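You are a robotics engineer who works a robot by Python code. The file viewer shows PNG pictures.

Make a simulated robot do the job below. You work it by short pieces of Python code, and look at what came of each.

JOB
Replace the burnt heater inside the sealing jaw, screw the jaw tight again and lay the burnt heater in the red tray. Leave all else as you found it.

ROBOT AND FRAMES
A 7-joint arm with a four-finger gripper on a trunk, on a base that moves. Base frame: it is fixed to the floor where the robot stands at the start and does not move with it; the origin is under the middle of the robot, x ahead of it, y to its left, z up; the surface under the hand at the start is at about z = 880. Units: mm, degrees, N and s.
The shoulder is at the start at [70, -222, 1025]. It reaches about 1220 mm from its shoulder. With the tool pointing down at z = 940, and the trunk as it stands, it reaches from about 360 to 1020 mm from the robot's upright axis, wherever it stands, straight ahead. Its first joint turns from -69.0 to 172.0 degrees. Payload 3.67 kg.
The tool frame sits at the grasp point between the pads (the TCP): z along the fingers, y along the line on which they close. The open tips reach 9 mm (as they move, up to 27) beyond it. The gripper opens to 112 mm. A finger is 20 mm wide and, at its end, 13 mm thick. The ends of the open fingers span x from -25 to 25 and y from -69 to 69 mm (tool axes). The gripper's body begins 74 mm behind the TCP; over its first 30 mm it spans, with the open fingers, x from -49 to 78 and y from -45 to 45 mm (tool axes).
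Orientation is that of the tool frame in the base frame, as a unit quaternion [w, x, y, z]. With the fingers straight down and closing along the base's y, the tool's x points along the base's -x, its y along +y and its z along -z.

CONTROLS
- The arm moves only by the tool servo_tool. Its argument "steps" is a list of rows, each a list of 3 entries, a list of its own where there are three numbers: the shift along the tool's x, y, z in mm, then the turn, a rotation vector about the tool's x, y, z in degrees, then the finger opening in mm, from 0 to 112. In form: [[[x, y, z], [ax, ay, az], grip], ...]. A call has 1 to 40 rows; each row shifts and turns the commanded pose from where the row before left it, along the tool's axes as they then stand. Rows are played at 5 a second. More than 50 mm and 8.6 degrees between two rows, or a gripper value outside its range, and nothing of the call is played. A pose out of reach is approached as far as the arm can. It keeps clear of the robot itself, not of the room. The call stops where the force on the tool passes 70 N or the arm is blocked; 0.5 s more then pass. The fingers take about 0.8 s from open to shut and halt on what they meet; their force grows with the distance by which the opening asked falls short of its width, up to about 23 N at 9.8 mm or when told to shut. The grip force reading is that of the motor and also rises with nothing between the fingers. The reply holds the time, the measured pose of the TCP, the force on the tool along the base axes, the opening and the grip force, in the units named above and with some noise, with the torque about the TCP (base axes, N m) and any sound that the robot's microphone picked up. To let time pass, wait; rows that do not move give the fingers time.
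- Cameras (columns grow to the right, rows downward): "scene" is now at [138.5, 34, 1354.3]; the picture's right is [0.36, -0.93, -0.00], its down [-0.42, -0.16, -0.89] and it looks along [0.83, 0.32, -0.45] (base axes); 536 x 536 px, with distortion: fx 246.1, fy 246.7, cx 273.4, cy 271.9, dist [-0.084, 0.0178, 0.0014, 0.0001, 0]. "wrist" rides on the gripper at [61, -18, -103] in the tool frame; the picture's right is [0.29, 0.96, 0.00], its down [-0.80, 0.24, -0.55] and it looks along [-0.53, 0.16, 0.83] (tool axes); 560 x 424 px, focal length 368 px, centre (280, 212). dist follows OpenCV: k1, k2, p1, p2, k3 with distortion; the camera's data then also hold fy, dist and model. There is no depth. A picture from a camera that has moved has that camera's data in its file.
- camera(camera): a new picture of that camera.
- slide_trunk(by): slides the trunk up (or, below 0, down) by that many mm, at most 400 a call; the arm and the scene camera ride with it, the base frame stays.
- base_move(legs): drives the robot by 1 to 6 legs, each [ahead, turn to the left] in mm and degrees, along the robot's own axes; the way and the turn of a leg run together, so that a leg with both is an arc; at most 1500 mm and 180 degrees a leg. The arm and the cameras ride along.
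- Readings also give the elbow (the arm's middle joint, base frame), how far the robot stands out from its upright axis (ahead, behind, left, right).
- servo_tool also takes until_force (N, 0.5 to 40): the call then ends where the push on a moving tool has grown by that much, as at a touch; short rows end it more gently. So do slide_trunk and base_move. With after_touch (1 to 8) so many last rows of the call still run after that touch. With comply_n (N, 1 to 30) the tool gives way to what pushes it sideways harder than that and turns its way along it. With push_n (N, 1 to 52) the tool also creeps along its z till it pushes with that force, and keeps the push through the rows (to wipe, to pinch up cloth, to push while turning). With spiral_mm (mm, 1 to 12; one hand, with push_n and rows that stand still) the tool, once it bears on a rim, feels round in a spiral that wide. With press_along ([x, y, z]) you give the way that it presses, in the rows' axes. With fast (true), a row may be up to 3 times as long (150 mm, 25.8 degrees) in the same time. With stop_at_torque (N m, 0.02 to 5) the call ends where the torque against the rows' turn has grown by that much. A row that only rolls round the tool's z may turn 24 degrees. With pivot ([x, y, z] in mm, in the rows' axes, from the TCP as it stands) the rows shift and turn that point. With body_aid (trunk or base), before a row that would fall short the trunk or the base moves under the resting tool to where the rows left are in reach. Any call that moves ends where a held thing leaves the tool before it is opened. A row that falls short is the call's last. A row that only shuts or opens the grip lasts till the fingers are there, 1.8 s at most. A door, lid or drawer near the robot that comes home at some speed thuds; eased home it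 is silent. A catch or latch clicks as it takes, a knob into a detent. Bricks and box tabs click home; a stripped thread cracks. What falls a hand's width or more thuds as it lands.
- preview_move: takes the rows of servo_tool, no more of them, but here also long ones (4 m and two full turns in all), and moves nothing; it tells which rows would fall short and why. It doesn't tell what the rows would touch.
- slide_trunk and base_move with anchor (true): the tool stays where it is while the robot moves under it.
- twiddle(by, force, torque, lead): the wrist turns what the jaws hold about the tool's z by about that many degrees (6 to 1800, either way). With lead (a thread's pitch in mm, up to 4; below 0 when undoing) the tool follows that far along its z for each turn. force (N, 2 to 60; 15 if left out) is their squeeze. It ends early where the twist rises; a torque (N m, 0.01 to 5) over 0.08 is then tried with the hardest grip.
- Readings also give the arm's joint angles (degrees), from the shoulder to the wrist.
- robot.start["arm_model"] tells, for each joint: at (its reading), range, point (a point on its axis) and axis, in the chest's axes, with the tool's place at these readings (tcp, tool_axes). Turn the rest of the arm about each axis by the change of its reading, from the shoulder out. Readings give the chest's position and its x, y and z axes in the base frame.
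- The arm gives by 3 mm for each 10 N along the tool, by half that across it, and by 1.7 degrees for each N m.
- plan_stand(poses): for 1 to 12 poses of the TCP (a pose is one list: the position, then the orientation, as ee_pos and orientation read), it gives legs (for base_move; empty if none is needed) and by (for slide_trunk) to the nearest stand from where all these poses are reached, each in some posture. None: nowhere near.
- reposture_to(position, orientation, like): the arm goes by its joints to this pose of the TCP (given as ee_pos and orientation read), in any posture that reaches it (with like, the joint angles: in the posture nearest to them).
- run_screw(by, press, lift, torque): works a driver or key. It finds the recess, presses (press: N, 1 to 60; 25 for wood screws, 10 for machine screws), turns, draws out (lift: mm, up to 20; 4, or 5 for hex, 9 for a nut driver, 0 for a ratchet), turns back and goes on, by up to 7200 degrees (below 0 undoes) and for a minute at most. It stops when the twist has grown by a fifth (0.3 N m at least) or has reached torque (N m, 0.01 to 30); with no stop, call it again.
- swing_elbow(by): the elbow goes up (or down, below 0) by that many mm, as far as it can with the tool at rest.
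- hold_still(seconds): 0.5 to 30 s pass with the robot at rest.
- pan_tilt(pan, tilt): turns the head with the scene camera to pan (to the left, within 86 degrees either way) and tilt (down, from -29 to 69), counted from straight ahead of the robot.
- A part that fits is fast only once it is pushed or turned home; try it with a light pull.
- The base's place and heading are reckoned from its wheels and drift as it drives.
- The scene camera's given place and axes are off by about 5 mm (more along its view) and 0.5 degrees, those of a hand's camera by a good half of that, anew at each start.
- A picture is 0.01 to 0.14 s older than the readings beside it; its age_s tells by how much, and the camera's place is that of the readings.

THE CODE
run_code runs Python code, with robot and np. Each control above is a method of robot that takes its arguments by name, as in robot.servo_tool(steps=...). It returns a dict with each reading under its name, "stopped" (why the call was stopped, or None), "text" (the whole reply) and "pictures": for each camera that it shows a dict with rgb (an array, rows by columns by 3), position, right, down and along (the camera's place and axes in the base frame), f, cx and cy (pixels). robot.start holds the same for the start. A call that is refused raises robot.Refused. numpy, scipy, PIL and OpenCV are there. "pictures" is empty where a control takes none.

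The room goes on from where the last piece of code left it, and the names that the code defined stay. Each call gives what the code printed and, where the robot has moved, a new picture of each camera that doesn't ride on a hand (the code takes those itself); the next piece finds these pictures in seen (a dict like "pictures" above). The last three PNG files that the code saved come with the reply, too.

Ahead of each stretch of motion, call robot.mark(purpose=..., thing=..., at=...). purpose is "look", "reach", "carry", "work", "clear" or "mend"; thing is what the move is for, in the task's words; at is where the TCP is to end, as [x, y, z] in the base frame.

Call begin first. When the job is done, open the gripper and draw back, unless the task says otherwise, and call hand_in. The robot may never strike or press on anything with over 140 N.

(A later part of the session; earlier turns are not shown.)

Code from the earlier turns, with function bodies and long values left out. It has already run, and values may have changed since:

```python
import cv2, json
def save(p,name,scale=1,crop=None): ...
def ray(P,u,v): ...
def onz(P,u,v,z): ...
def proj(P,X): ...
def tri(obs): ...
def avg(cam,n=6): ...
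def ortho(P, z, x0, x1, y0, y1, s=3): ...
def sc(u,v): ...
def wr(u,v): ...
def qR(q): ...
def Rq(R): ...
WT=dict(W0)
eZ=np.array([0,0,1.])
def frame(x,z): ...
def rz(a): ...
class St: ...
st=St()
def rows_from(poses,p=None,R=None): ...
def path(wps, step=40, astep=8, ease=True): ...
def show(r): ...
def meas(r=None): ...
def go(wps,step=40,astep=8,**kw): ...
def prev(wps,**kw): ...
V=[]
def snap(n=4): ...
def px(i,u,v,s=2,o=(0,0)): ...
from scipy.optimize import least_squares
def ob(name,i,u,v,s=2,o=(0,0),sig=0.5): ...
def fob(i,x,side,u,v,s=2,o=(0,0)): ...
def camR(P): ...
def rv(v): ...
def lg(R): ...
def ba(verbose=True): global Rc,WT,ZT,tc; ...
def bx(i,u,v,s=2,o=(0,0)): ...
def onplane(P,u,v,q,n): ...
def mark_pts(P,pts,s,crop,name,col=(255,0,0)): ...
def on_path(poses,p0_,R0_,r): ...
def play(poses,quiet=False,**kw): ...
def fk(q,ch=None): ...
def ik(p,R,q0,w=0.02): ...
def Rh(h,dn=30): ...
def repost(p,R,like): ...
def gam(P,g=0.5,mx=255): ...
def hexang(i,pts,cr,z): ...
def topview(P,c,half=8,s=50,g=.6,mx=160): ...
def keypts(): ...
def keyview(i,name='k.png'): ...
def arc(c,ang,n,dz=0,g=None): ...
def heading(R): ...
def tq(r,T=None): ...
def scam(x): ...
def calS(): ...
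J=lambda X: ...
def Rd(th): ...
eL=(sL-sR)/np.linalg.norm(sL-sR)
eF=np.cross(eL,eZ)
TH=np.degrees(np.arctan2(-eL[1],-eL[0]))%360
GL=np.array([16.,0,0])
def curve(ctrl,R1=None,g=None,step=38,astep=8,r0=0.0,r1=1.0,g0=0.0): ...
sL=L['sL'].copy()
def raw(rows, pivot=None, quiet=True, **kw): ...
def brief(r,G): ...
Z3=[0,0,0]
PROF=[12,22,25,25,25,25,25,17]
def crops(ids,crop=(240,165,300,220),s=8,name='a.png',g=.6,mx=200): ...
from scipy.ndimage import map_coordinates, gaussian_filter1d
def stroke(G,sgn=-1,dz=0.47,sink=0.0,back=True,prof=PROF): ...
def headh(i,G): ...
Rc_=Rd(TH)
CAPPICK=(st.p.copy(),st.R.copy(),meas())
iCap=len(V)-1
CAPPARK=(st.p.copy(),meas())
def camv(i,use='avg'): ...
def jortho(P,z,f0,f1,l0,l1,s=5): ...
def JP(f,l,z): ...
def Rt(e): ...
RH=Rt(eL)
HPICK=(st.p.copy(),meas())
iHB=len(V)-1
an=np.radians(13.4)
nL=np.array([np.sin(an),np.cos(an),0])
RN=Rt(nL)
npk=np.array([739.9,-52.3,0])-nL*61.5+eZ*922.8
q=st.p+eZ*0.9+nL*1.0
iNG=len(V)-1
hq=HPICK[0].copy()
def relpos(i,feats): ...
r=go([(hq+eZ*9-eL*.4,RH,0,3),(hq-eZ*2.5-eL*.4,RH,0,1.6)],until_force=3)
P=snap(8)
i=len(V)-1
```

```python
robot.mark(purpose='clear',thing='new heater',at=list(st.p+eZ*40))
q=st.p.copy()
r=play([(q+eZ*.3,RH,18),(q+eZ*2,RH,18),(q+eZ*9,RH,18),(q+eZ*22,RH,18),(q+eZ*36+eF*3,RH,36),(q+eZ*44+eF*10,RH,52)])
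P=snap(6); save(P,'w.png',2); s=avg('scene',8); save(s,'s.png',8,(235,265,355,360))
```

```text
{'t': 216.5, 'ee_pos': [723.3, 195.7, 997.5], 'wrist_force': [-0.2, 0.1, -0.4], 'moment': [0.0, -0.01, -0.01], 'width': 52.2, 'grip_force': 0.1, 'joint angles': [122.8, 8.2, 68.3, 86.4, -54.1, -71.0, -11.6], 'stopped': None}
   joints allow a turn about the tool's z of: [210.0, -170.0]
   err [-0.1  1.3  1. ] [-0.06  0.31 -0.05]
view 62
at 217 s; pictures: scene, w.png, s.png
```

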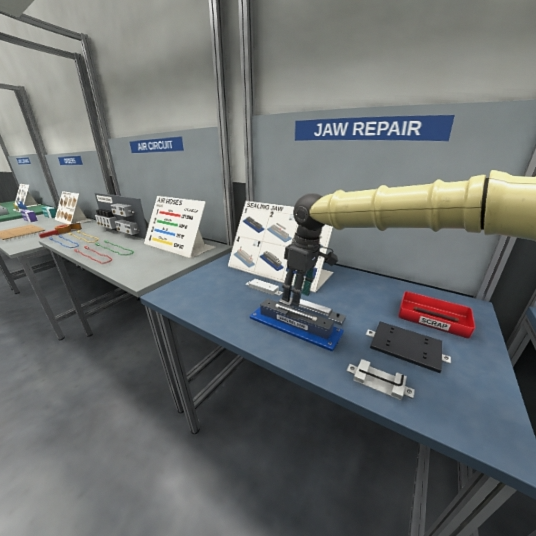

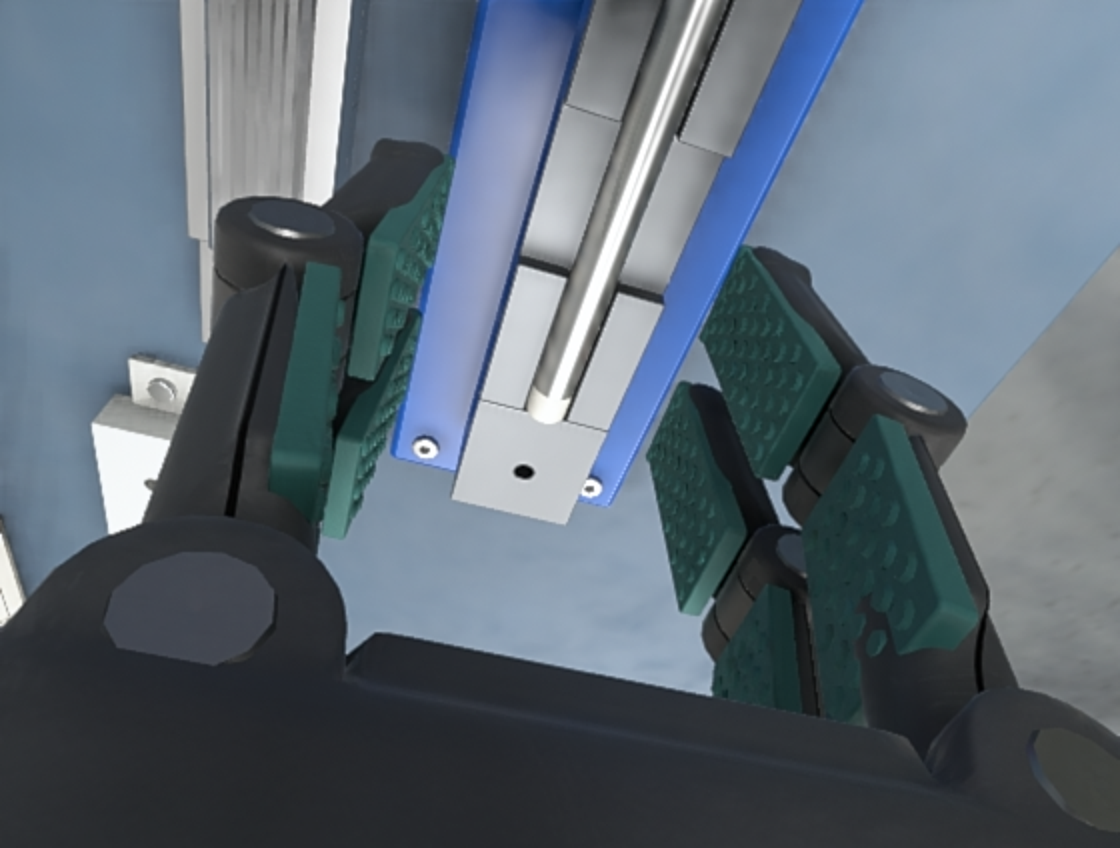

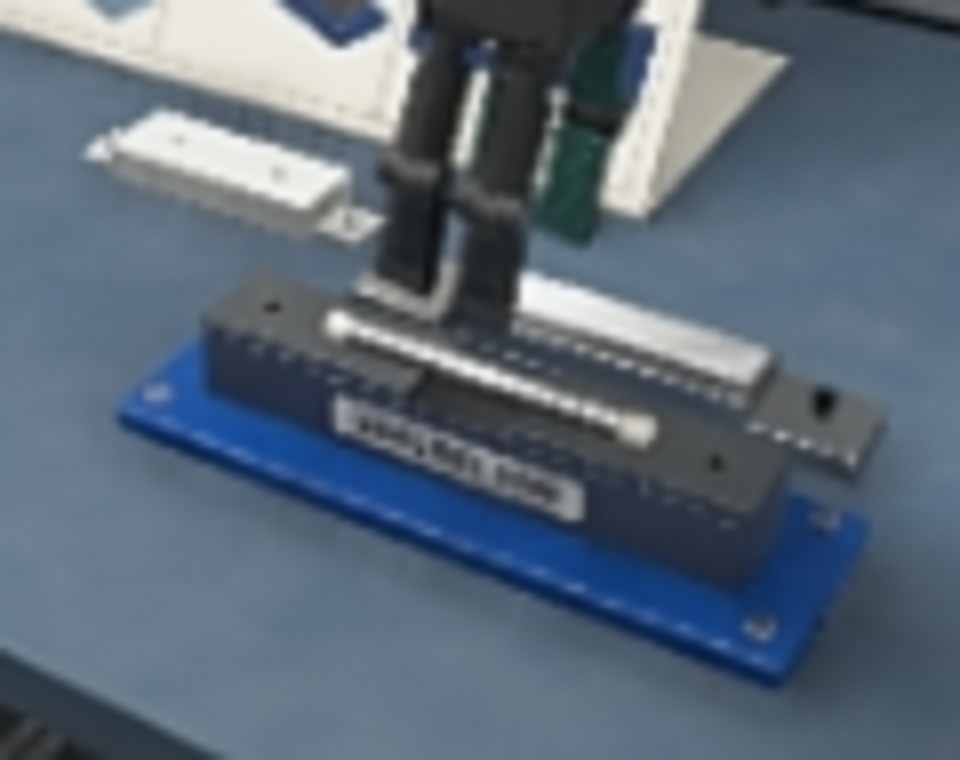

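```python
pp=CAPPARK[0]+eZ*0.3+eL*0.5
robot.mark(purpose='reach',thing='cap of the sealing jaw',at=list(pp))
r=play(curve([st.p+eF*50+eZ*10,pp+eZ*100,pp+eZ*60,pp],Rc_,52,step=24))
r=play([(pp,Rc_,0)]*3)
P=snap(8); iC2=len(V)-1; save(P,'w.png',2); crops([iCap,iC2],crop=(160,270,300,335),s=5,g=1.5,mx=255)
```

```text
{'t': 218.8, 'ee_pos': [802.1, 165.6, 908.6], 'wrist_force': [0.4, -0.7, -0.5], 'moment': [0.02, 0.01, -0.02], 'width': 52.2, 'grip_force': 0.1, 'joint angles': [116.0, 4.3, 62.8, 75.9, -57.6, -74.6, -18.5], 'stopped': None}
   joints allow a turn about the tool's z of: [210.0, -160.0]
   err [ 1.  -1.2 -0.5] [ 0.16 -0.02  0.28]
{'t': 220.1, 'ee_pos': [802.3, 166.8, 909.5], 'wrist_force': [1.5, 0.9, -0.4], 'moment': [-0.04, 0.17, -0.02], 'width': 39.9, 'grip_force': 22.6, 'joint angles': [116.0, 4.2, 62.8, 75.9, -57.6, -74.5, -18.4], 'stopped': None}
   mean force: [-0.23, 0.21, 0.34] | joints allow a turn about the tool's z of: [210.0, -160.0]
   err [ 1.2 -0.   0.4] [ 0.07 -0.09  0.03]
view 63
at 220 s; pictures: scene, w.png, a.png
```

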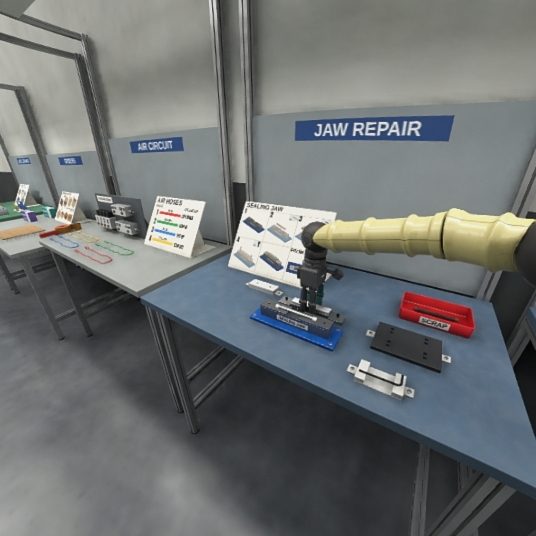

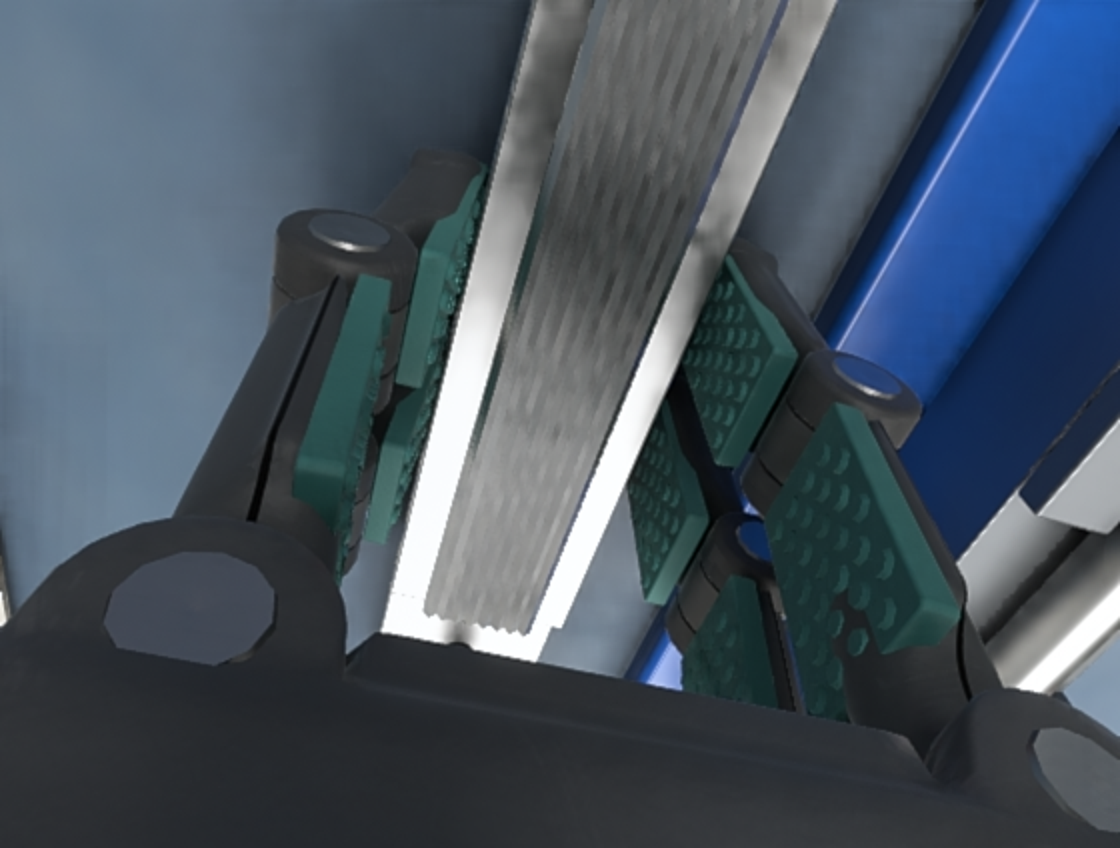

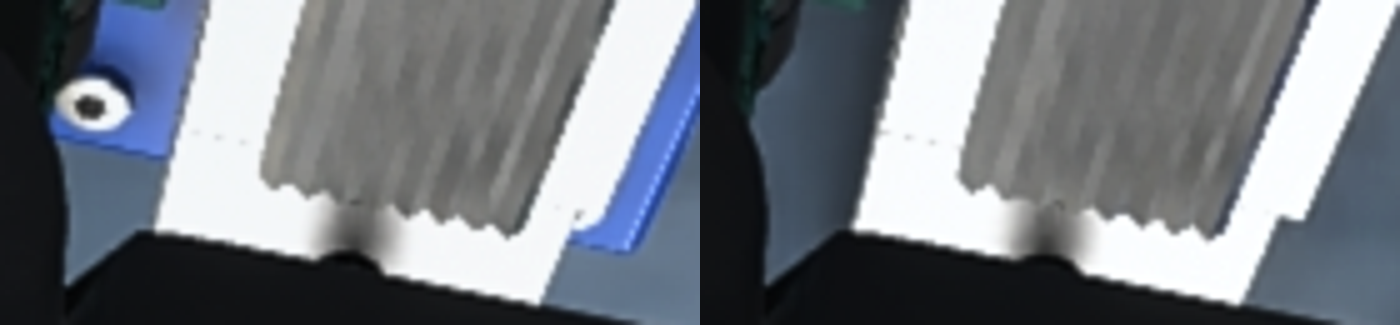

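```python
cp=CAPPICK[0].copy()-eL*0.3
robot.mark(purpose='carry',thing='cap onto the sealing jaw',at=list(cp))
ps=[(st.p+eZ*k,Rc_,0) for k in(2,6,12)]; sv=st.p.copy(); st.p=ps[-1][0]
ps+=curve([st.p+eZ*115,cp+eZ*62,cp+eZ*12],Rc_,0,step=20); st.p=sv
r=play(ps+[ps[-1]])
P=snap(8); iC3=len(V)-1; save(P,'w.png',2)
def reg(i,j,patches):
    # pose of view j relative to the world as seen in view i (translation + yaw), by photometric fit
    A_=camv(i); Bv=camv(j); pts=[];val=[];grp=[]
    f=lambda im:cv2.GaussianBlur(im.astype(np.float32),(0,0),1.0)
    ia,ib=f(A_['rgb']),f(Bv['rgb'])
    for k,(poly,z) in enumerate(patches):
        m=np.zeros(ia.shape[:2],np.uint8); cv2.fillPoly(m,[(np.array(poly)/2).astype(np.int32)],1); vs,us=np.nonzero(m)
        pts.append(np.array([onz(A_,u,v,z) for u,v in zip(us,vs)])); val.append(ia[vs,us])
    def res(x):
        out=[]
        for X,v in zip(pts,val):
            Y=(X-Bv['p']-x[:3])@rv(x[3:6])+Bv['p']; uv=proj(Bv,Y)
            w=np.stack([map_coordinates(ib[:,:,c],[uv[:,1],uv[:,0]],order=1,mode='nearest') for c in range(3)],1).astype(float)
            a=v-v.mean(0); b=w-w.mean(0); out.append((a/np.linalg.norm(a)-b/np.linalg.norm(b)).ravel()*30)
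        return np.concatenate(out+[x[:3]/[1.5,1.5,.6],x[3:]/.12])
    s=least_squares(lambda x:res(x-10),np.zeros(6)+10,diff_step=2e-3); x=s.x-10
    d=Bv['p']+x[:3]-A_['p']; print('corr',x.round(2),'cost',round(s.cost,1),'now - ref: F %.2f L %.2f z %.2f'%(d@eF,d@eL,d[2]),'rot',lg(rv(x[3:])@Bv['R']@A_['R'].T).round(2)); return d
PAT=[([(398,5),(428,5),(404,140),(378,140)],890),([(852,8),(885,8),(785,205),(762,205)],890),([(3,470),(108,488),(100,520),(70,538),(10,520)],882),([(349,568),(372,568),(376,596),(349,596)],894.5)]
reg(iCap,48,PAT); d=reg(iCap,iC3,PAT)
```

```text
{'t': 223.5, 'ee_pos': [713.3, 192.6, 968.8], 'wrist_force': [0.2, -0.5, -11.4], 'moment': [0.0, 0.01, 0.02], 'width': 39.9, 'grip_force': 22.8, 'joint angles': [122.9, 5.1, 65.8, 86.0, -54.5, -74.7, -10.4], 'stopped': None}
   joints allow a turn about the tool's z of: [180.0, -170.0]
   err [ 0.8 -0.4 -0.2] [ 0.16 -0.02  0.03]
view 64
corr [ 0.82 -0.82 -1.5   0.24 -0.16  0.  ] cost 277.6 now - ref: F 0.04 L 1.10 z 10.51 rot [ 0.24  0.02 -0.08]
corr [-0.08  0.09 -0.52  0.06 -0.14 -0.02] cost 93.5 now - ref: F 0.75 L -0.08 z 10.57 rot [ 0.04 -0.07  0.05]
at 223 s; pictures: scene, w.png
```

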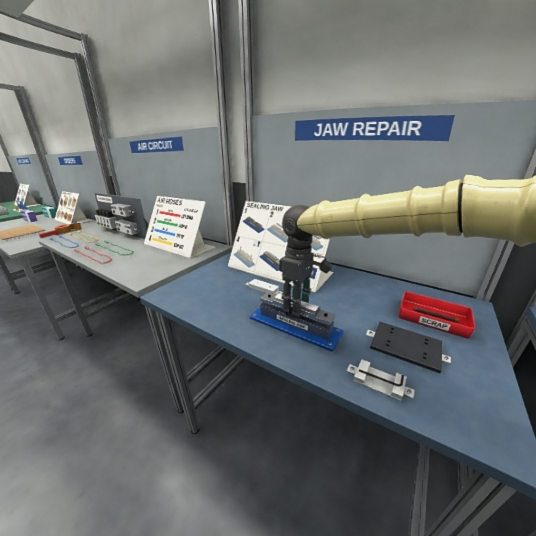

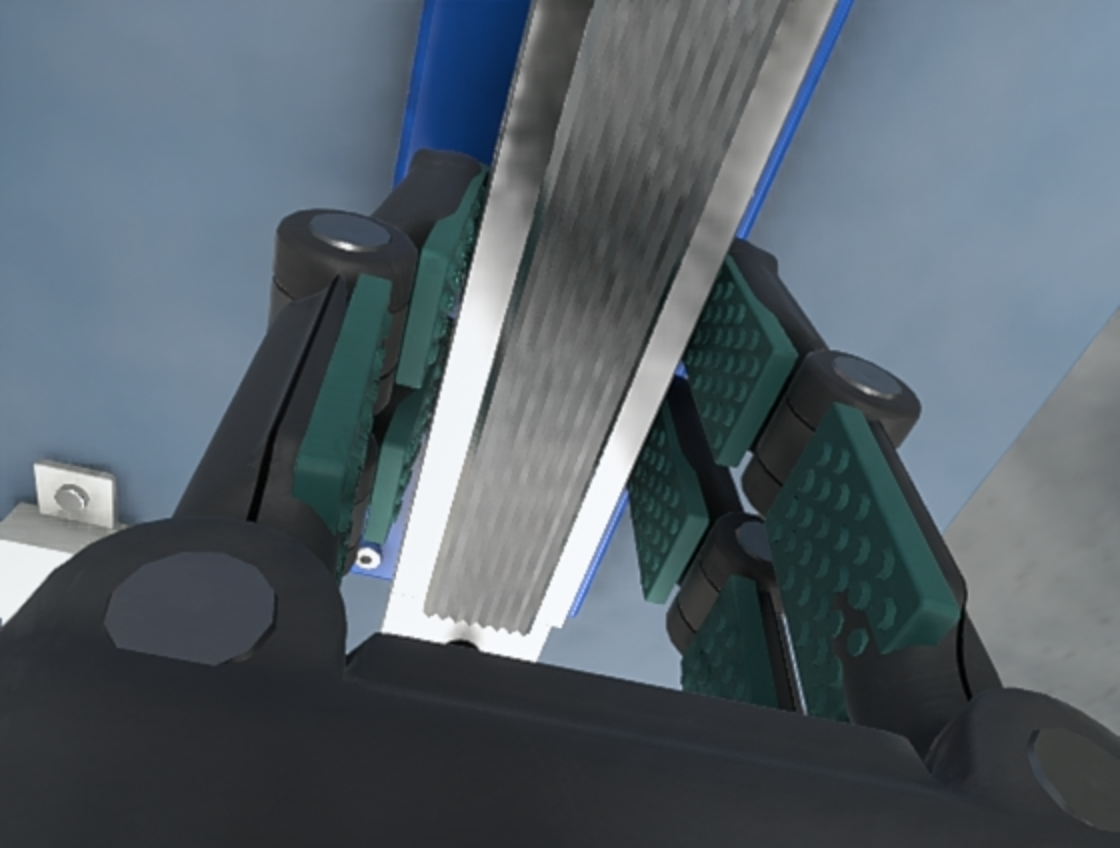

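```python
q=st.p-eF*0.6
r=play([(q-eZ*k,Rc_,0) for k in(2,4,6,7.5,8.5,8.5)])
P=snap(8); i=len(V)-1; d=reg(iCap,i,PAT)
save(np.vstack([np.hstack([V[k]['rgb'][230:330,0:60],V[k]['rgb'][230:330,160:320],V[k]['rgb'][0:100,180:220],V[k]['rgb'][0:100,370:440]]) for k in(iCap,i)]),'a.png',4)
```

```text
{'t': 224.7, 'ee_pos': [712.0, 192.4, 959.6], 'wrist_force': [0.0, -0.1, -11.7], 'moment': [0.02, 0.01, 0.04], 'width': 39.9, 'grip_force': 23.0, 'joint angles': [122.7, 4.9, 65.4, 86.4, -54.7, -74.0, -10.2], 'stopped': None}
   joints allow a turn about the tool's z of: [180.0, -170.0]
   err [ 0.1 -0.7 -0.9] [ 0.16 -0.02  0.03]
view 65
corr [ 0.39  0.52 -0.26 -0.   -0.07 -0.07] cost 57.6 now - ref: F -0.15 L 0.17 z 2.87 rot [ 0.03 -0.01  0.03]
at 225 s; pictures: scene, a.png
```

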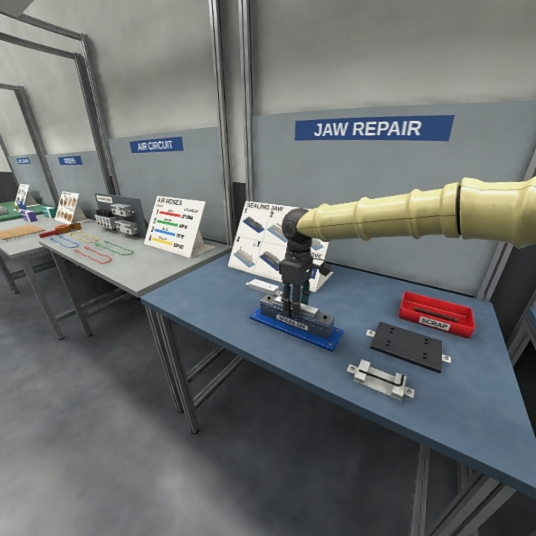

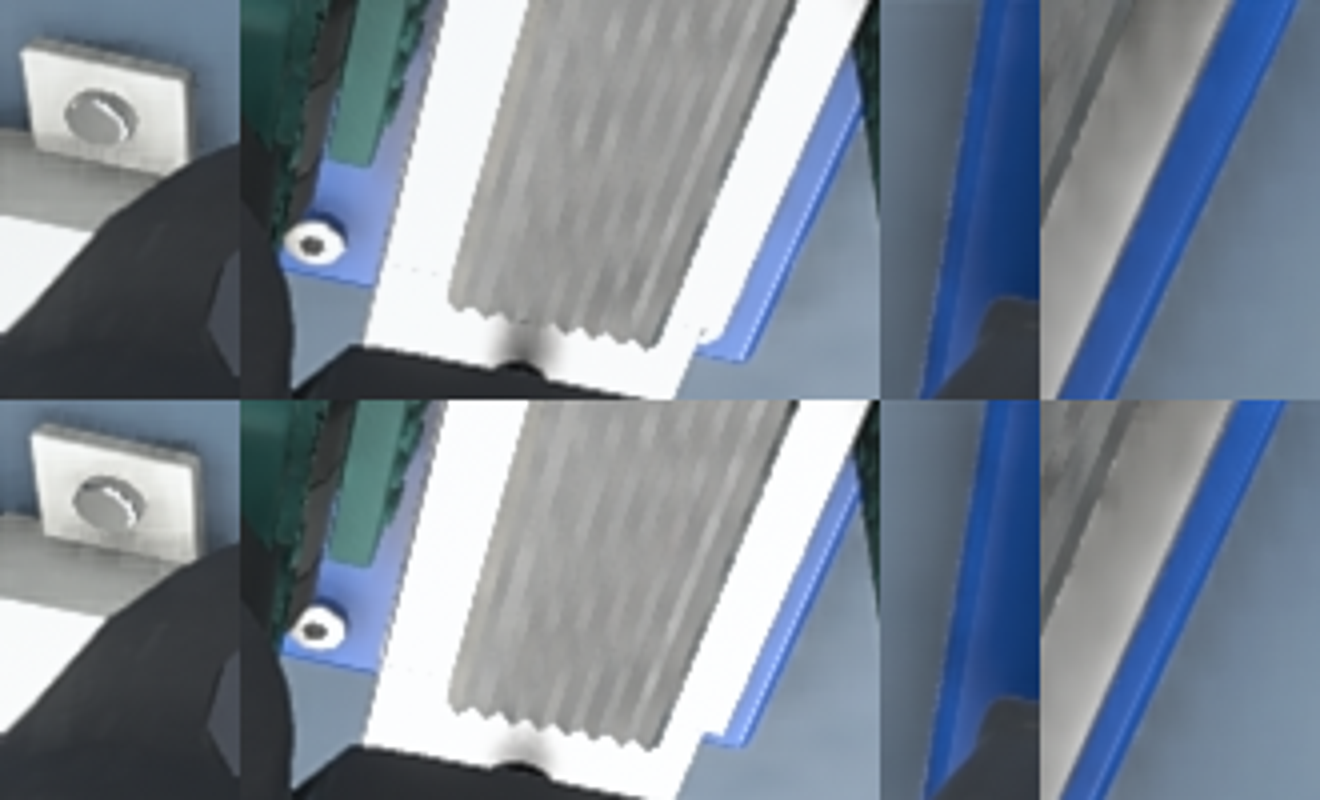

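```python
q=st.p.copy()
r=play([(q-eZ*k,Rc_,0) for k in(1.2,2.4,3.4,4.2,4.2,4.2)])
P=snap(8); i=len(V)-1; d=reg(iCap,i,PAT)
save(np.vstack([np.hstack([V[k]['rgb'][230:330,0:60],V[k]['rgb'][230:330,160:320],V[k]['rgb'][0:100,180:220],V[k]['rgb'][0:100,370:440]]) for k in(iCap,i)]),'a.png',4)
```

```text
{'t': 226.0, 'ee_pos': [712.2, 194.4, 958.0], 'wrist_force': [0.6, 0.6, -8.2], 'moment': [-0.27, 0.09, -0.07], 'width': 39.9, 'grip_force': 23.1, 'joint angles': [122.5, 4.8, 65.2, 86.4, -54.8, -73.6, -10.2], 'stopped': None}
   mean force: [-0.19, -0.16, -8.76] | joints allow a turn about the tool's z of: [180.0, -170.0]
   err [0.3 1.3 1.7] [ 0.16 -0.02  0.03]
view 66
corr [-0.12 -0.74 -1.11  0.06 -0.03  0.06] cost 17.5 now - ref: F 0.04 L 0.38 z -0.56 rot [0.1  0.   0.11]
at 226 s; pictures: scene, a.png
```

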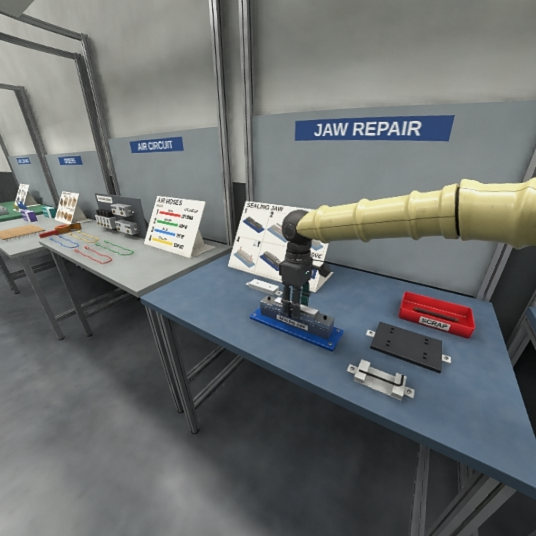

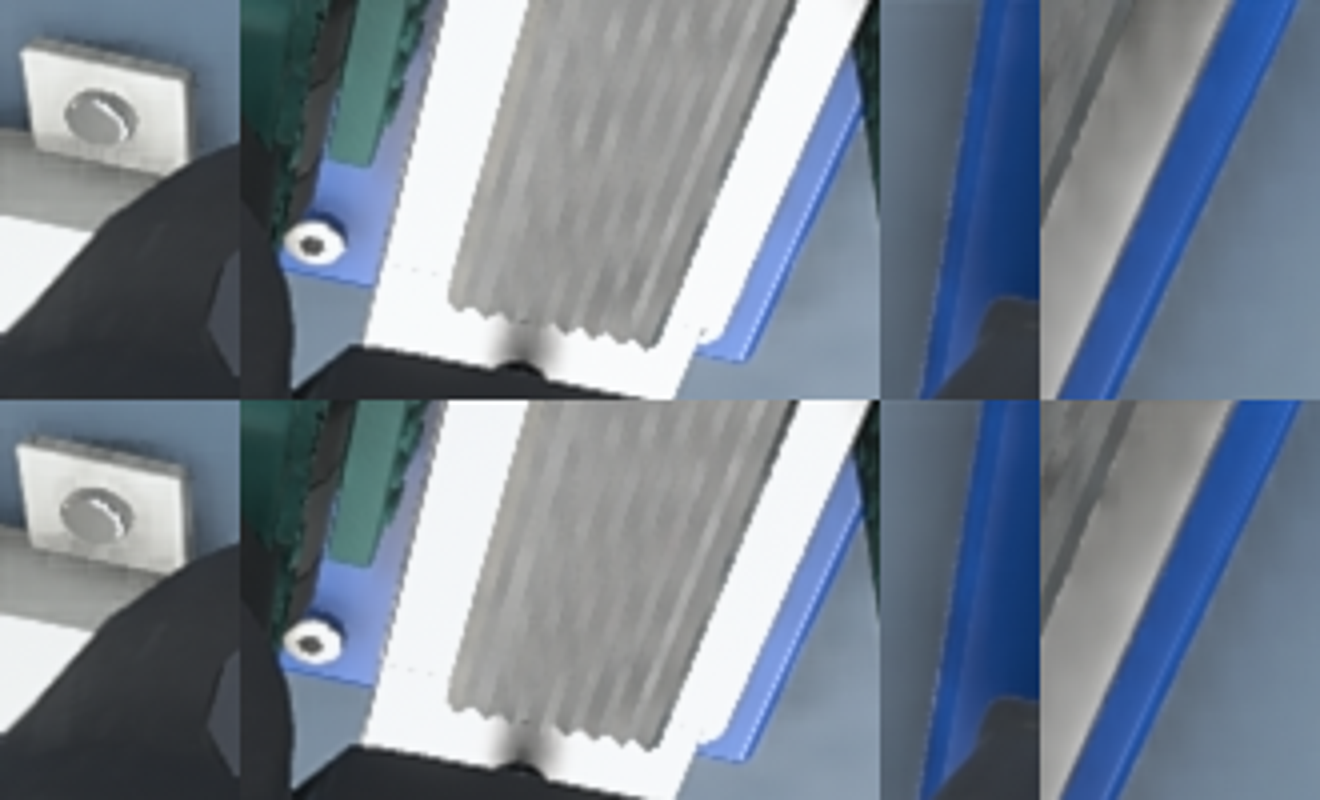

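```python
q=st.p-eZ*1.5
r=play([(q,Rc_,0),(q,Rc_,0)],quiet=True); print(r['wrist_force'],r['moment'])
robot.mark(purpose='clear',thing='cap of the sealing jaw',at=list(q+eZ*35))
r=play([(q,Rc_,50),(q+eZ*3,Rc_,50),(q+eZ*12,Rc_,50),(q+eZ*24,Rc_,50),(q+eZ*36,Rc_,50)],quiet=True)
R2=Rd(TH+88); q=sL-R2@GL; q[2]=970.0
robot.mark(purpose='reach',thing='left screw',at=list(q))
r=play(curve([st.p+eZ*22,q+eZ*45,q+eZ*16],R2,24,step=25,g0=.15))
P=snap(8); iL=len(V)-1; save(P,'w.png',2)
Q=dict(WT); Q['rgb']=gam(P,.7,230)['rgb']
_=mark_pts(Q,[st.R.T@(sL+eZ*4-st.p)],6,(200,50,390,230),'a.png'); s=avg('scene',8); save(s,'s.png',8,(235,265,355,360))
```

```text
[1.5, 0.7, -4.9] [0.13, -0.2, 0.03]
{'t': 232.2, 'ee_pos': [713.2, 285.9, 986.0], 'wrist_force': [0.1, 0.1, 1.0], 'moment': [0.0, -0.01, 0.01], 'width': 24.1, 'grip_force': 0.1, 'joint angles': [114.0, -2.4, 78.8, 74.6, -63.6, -85.6, -93.7], 'stopped': None}
   joints allow a turn about the tool's z of: [230.0, -80.0]
   err [-0.5  0.1  0. ] [-0.1   0.13 -0.11]
view 67
at 232 s; pictures: scene, w.png, a.png, s.png
```

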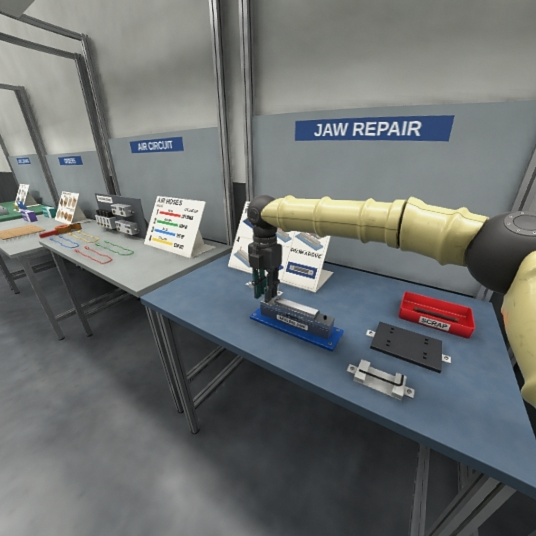

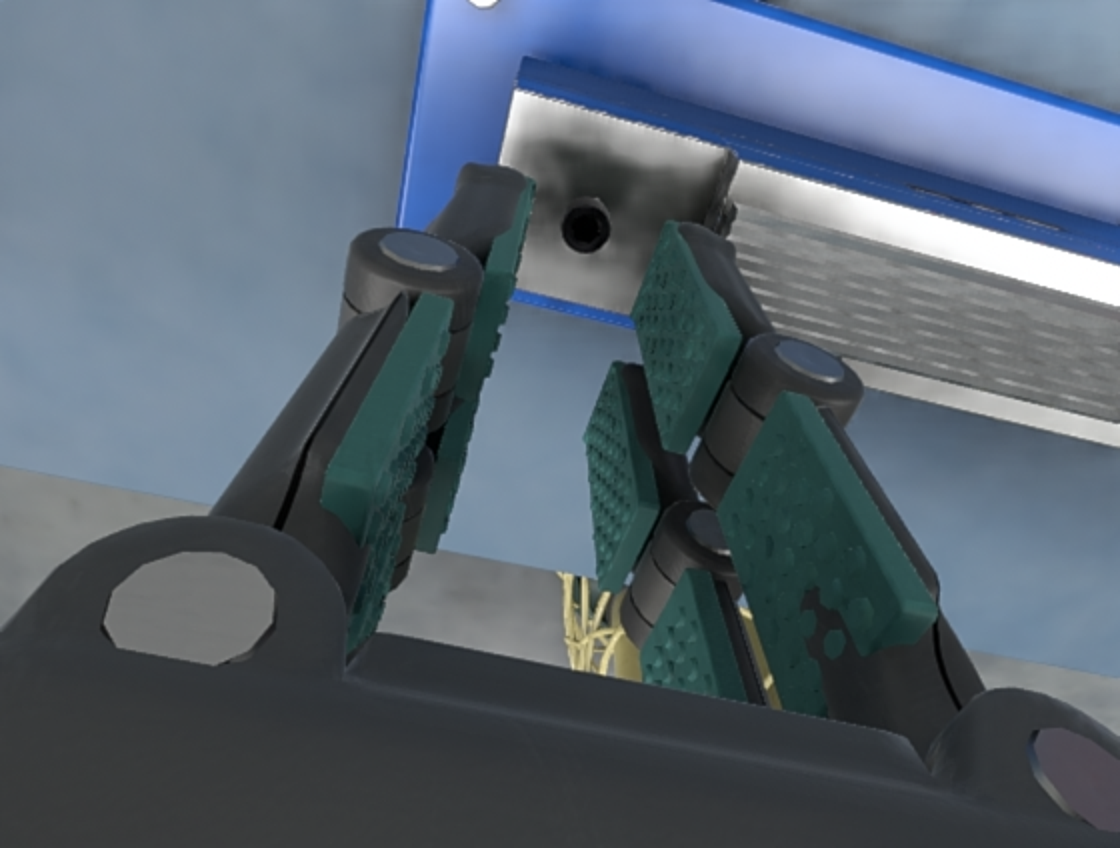

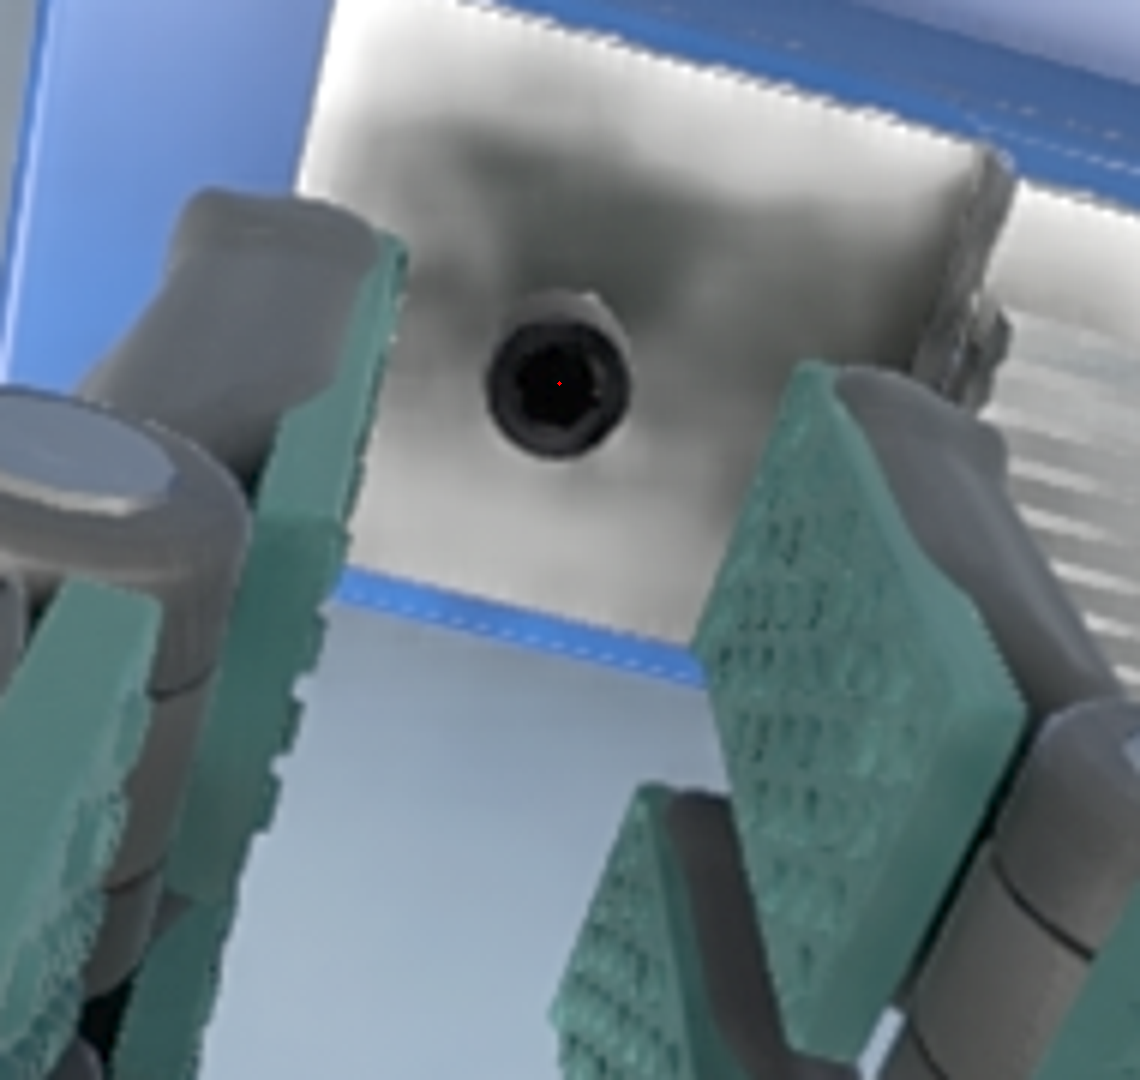

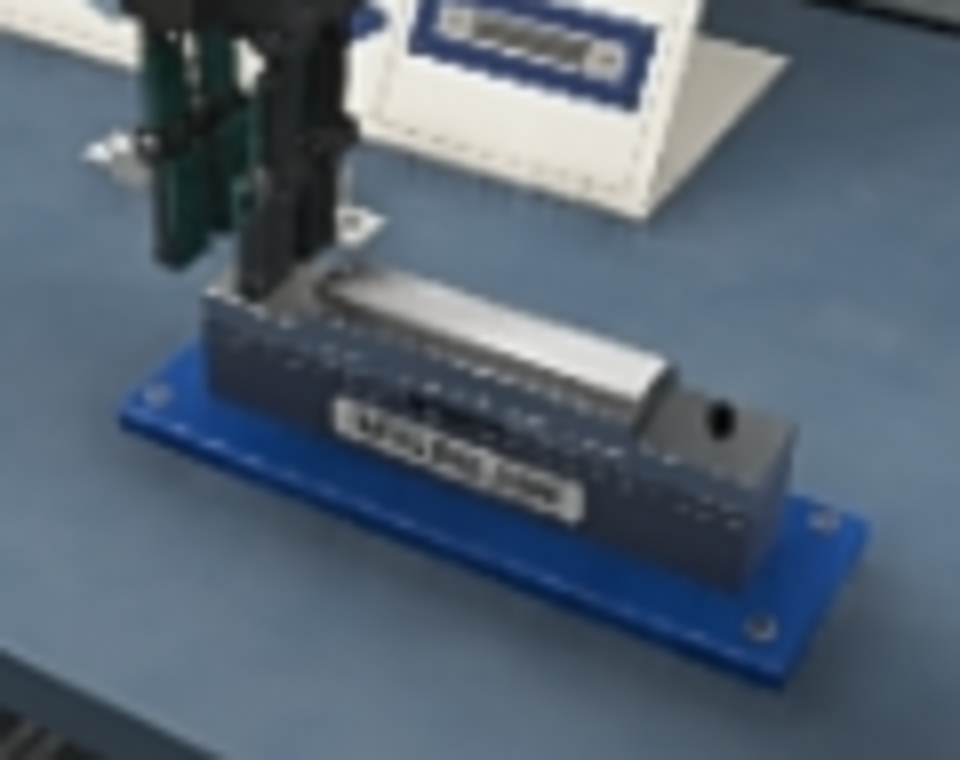

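```python
q=st.p.copy(); q[2]=970.8; q[1]+=0.2
r=play(curve([q],R2,15,step=6)); P=snap(4); HL=[headh(len(V)-1,GL)[0]]; print(HL)
robot.mark(purpose='work',thing='left screw: run it in with the fingers',at=list(q))
def stroke_in(G,push=0.6,dz=0.47,rise=0.0,slow=False,back=True,prof=PROF,**kw):
    pf=[8]*22 if slow else prof; tot=sum(pf)
    rows=[(Z3,Z3,0)]+[([0,0,dz*a/tot+(push if k==0 else 0)],[0,0,a],0) for k,a in enumerate(pf)]
    r=raw(rows,pivot=G,**({} if slow else {'fast':True}),**kw); brief(r,G)
    if r['stopped'] or not back: return r,None
    tot=sum(prof)
    r2=raw([([0,0,-push],Z3,15)]+[([0,0,-rise*a/tot],[0,0,-a],15) for a in prof],pivot=G,fast=True)
    if r2['stopped']: return r2,None
    P=snap(4); hh=headh(len(V)-1,G); print('    head',hh[0],hh[1],r2['wrist_force']); return r,hh[0]
for k in range(2):
    r,hh=stroke_in(GL,slow=True,push=0.8); HL.append(hh)
    if r['stopped'] or np.linalg.norm(r['wrist_force'])>10: break
print(HL); crops([len(V)-3,len(V)-2,len(V)-1],crop=(265,95,325,155)); save(V[-1],'w.png',2)
```

```text
{'t': 233.2, 'ee_pos': [714.0, 286.8, 971.5], 'wrist_force': [-0.4, 0.0, -0.7], 'moment': [0.0, -0.02, 0.02], 'width': 14.8, 'grip_force': 0.0, 'joint angles': [113.4, -2.4, 78.0, 75.2, -63.9, -84.4, -93.4], 'stopped': None}
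   joints allow a turn about the tool's z of: [230.0, -80.0]
   err [0.3 0.8 0.7] [-0.09  0.24 -0.11]
view 68
[10.14]
t 238.5 th 171 pivot [728.  282.9 970.4] cmd [729.3 282.5 969.5] F [-0.3 -4.3  2.7] Mz 0.00 w 10.1 22.6 []
view 69
    head 10.29 15.35 [0.4, -0.3, -0.1]
t 246.7 th 171 pivot [728.7 282.4 971.4] cmd [729.3 282.5 969.1] F [-1.2 -1.   0.8] Mz -0.02 w 8.7 22.9 []
view 70
    head 9.57 16.8 [0.8, -0.1, 0.2]
[10.14, 10.29, 9.57]
at 249 s; pictures: scene, a.png, w.png
```

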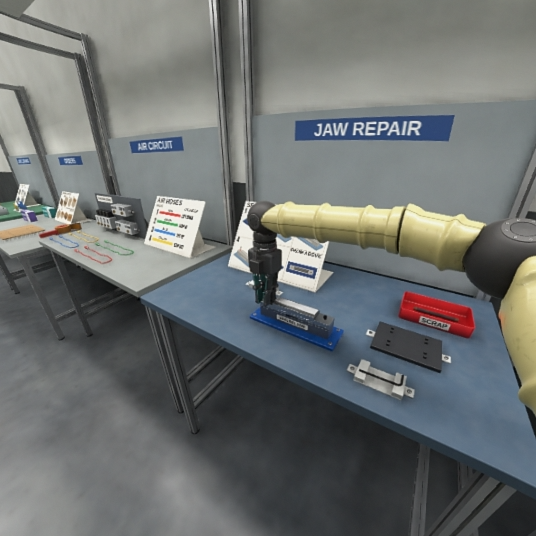

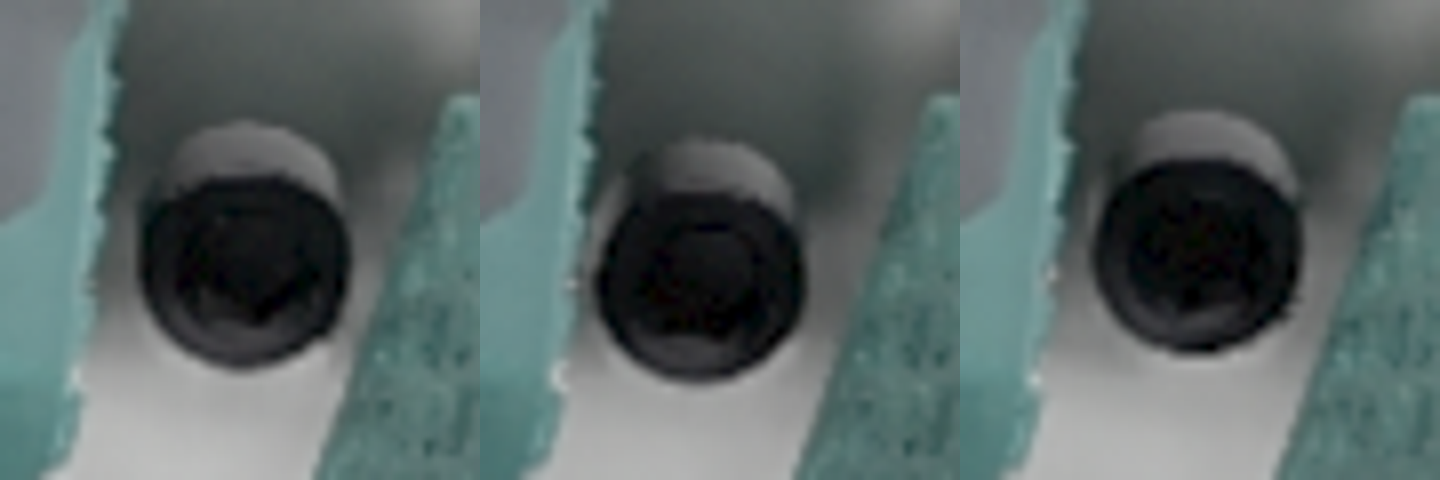

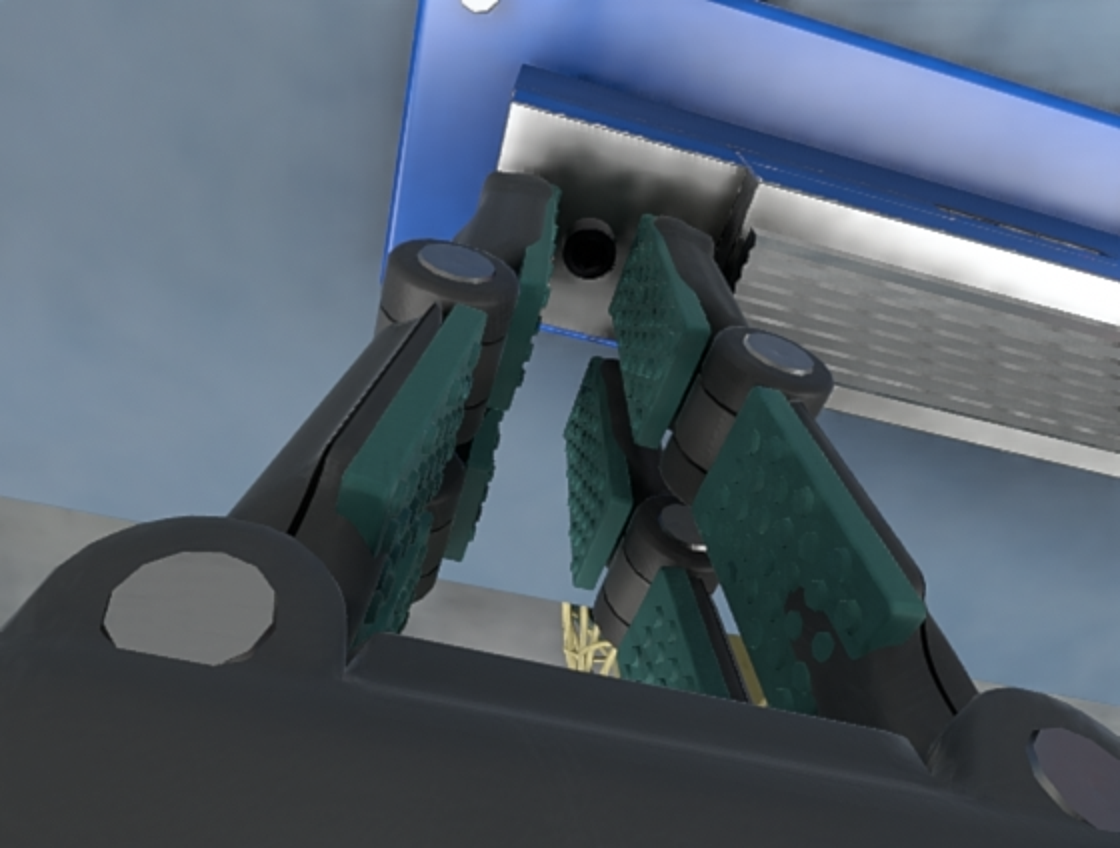

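```python
for k in range(4):
    r,hh=stroke_in(GL,push=0.4,rise=0.1); HL.append(hh)
    if r['stopped'] or np.linalg.norm(r['wrist_force'])>10: break
print(HL); crops([len(V)-3,len(V)-2,len(V)-1],crop=(265,95,325,155))
```

```text
t 251.9 th 171 pivot [728.5 283.3 969.9] cmd [729.3 282.5 969. ] F [-1.5 -0.4  1.1] Mz -0.00 w 8.8 22.6 []
view 71
    head 9.06 16.85 [-0.2, -0.3, -0.4]
t 256.9 th 171 pivot [729.7 283.2 969.1] cmd [729.3 282.5 968.6] F [-0.5 -1.5  1.8] Mz -0.03 w 8.7 23.0 []
view 72
    head 8.81 16.2 [-0.8, 1.2, -0.2]
t 262.2 th 171 pivot [727.6 282.4 969. ] cmd [729.3 282.5 968.2] F [-0.3 -0.2  2.9] Mz 0.03 w 8.9 22.9 []
view 73
    head 8.3 16.25 [-0.2, -0.1, 0.1]
t 267.3 th 172 pivot [728.7 282.7 969.4] cmd [729.3 282.5 967.9] F [-1.7 -0.7  1.4] Mz -0.01 w 9.0 23.2 []
view 74
    head 7.82 16.4 [0.3, 0.3, -0.2]
[10.14, 10.29, 9.57, 9.06, 8.81, 8.3, 7.82]
at 270 s; pictures: scene, a.png
```

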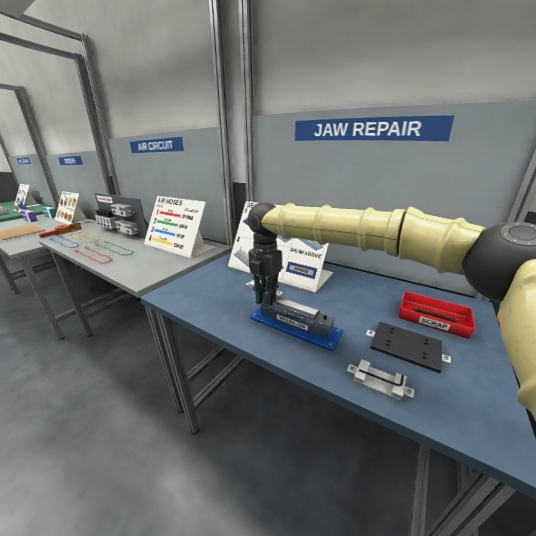

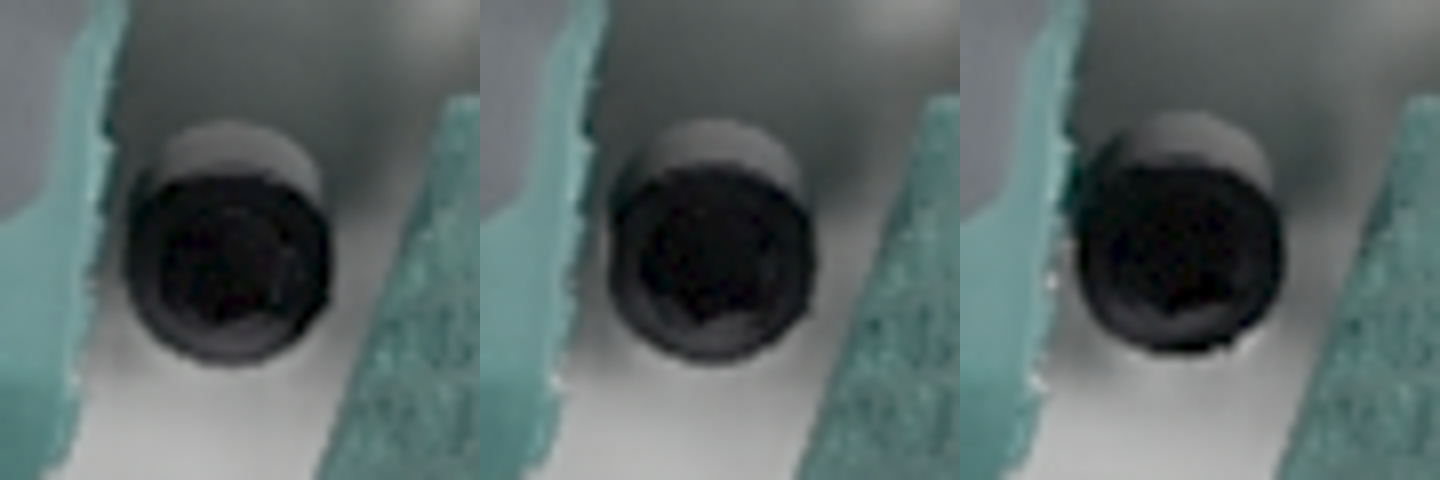

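```python
for k in range(2):
    r,hh=stroke_in(GL,push=0.1,rise=0.2); HL.append(hh)
    if r['stopped'] or np.linalg.norm(r['wrist_force'])>10: break
else:
  for k in range(2):
    r,hh=stroke_in(GL,push=0.0,rise=0.35,slow=True,stop_at_torque=0.12); HL.append(hh)
    if r['stopped'] or np.linalg.norm(r['wrist_force'])>10: break
print(HL); crops([len(V)-3,len(V)-2,len(V)-1],crop=(265,95,325,155),mx=120)
```

```text
t 272.5 th 171 pivot [729.1 282.8 968.1] cmd [729.3 282.5 967.8] F [-3.5 -1.6  0.5] Mz -0.00 w 8.8 23.2 []
view 75
    head 7.77 15.35 [0.3, 0.4, 0.1]
t 277.7 th 171 pivot [728.3 282.5 966.9] cmd [729.3 282.5 967.5] F [-4.3 -2.2  0.5] Mz -0.03 w 8.7 23.0 []
view 76
    head 6.84 15.75 [0.7, 0.2, -0.2]
{'t': 283.1, 'ee_pos': [720.1, 295.3, 967.4], 'wrist_force': [-1.1, -0.8, -0.2], 'moment': [0.02, 0.02, 0.01], 'width': 9.0, 'grip_force': 22.9, 'joint angles': [115.3, -4.5, 74.3, 72.5, -60.1, -82.5, -47.7], 'stopped': 'stopped in row 8: the torque grew by the amount asked; the commanded pose is now the measured one'}
   joints allow a turn about the tool's z of: [200.0, -130.0] | stopped in row 8: the torque grew by the amount asked; the commanded pose is now the measured one
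t 283.1 th 299 pivot [727.9 281.3 967.4] cmd [729.3 282.5 967.7] F [-1.1 -0.8 -0.2] Mz 0.03 w 9.0 22.9 []
[10.14, 10.29, 9.57, 9.06, 8.81, 8.3, 7.82, 7.77, 6.84, None]
at 283 s; pictures: scene, a.png
```

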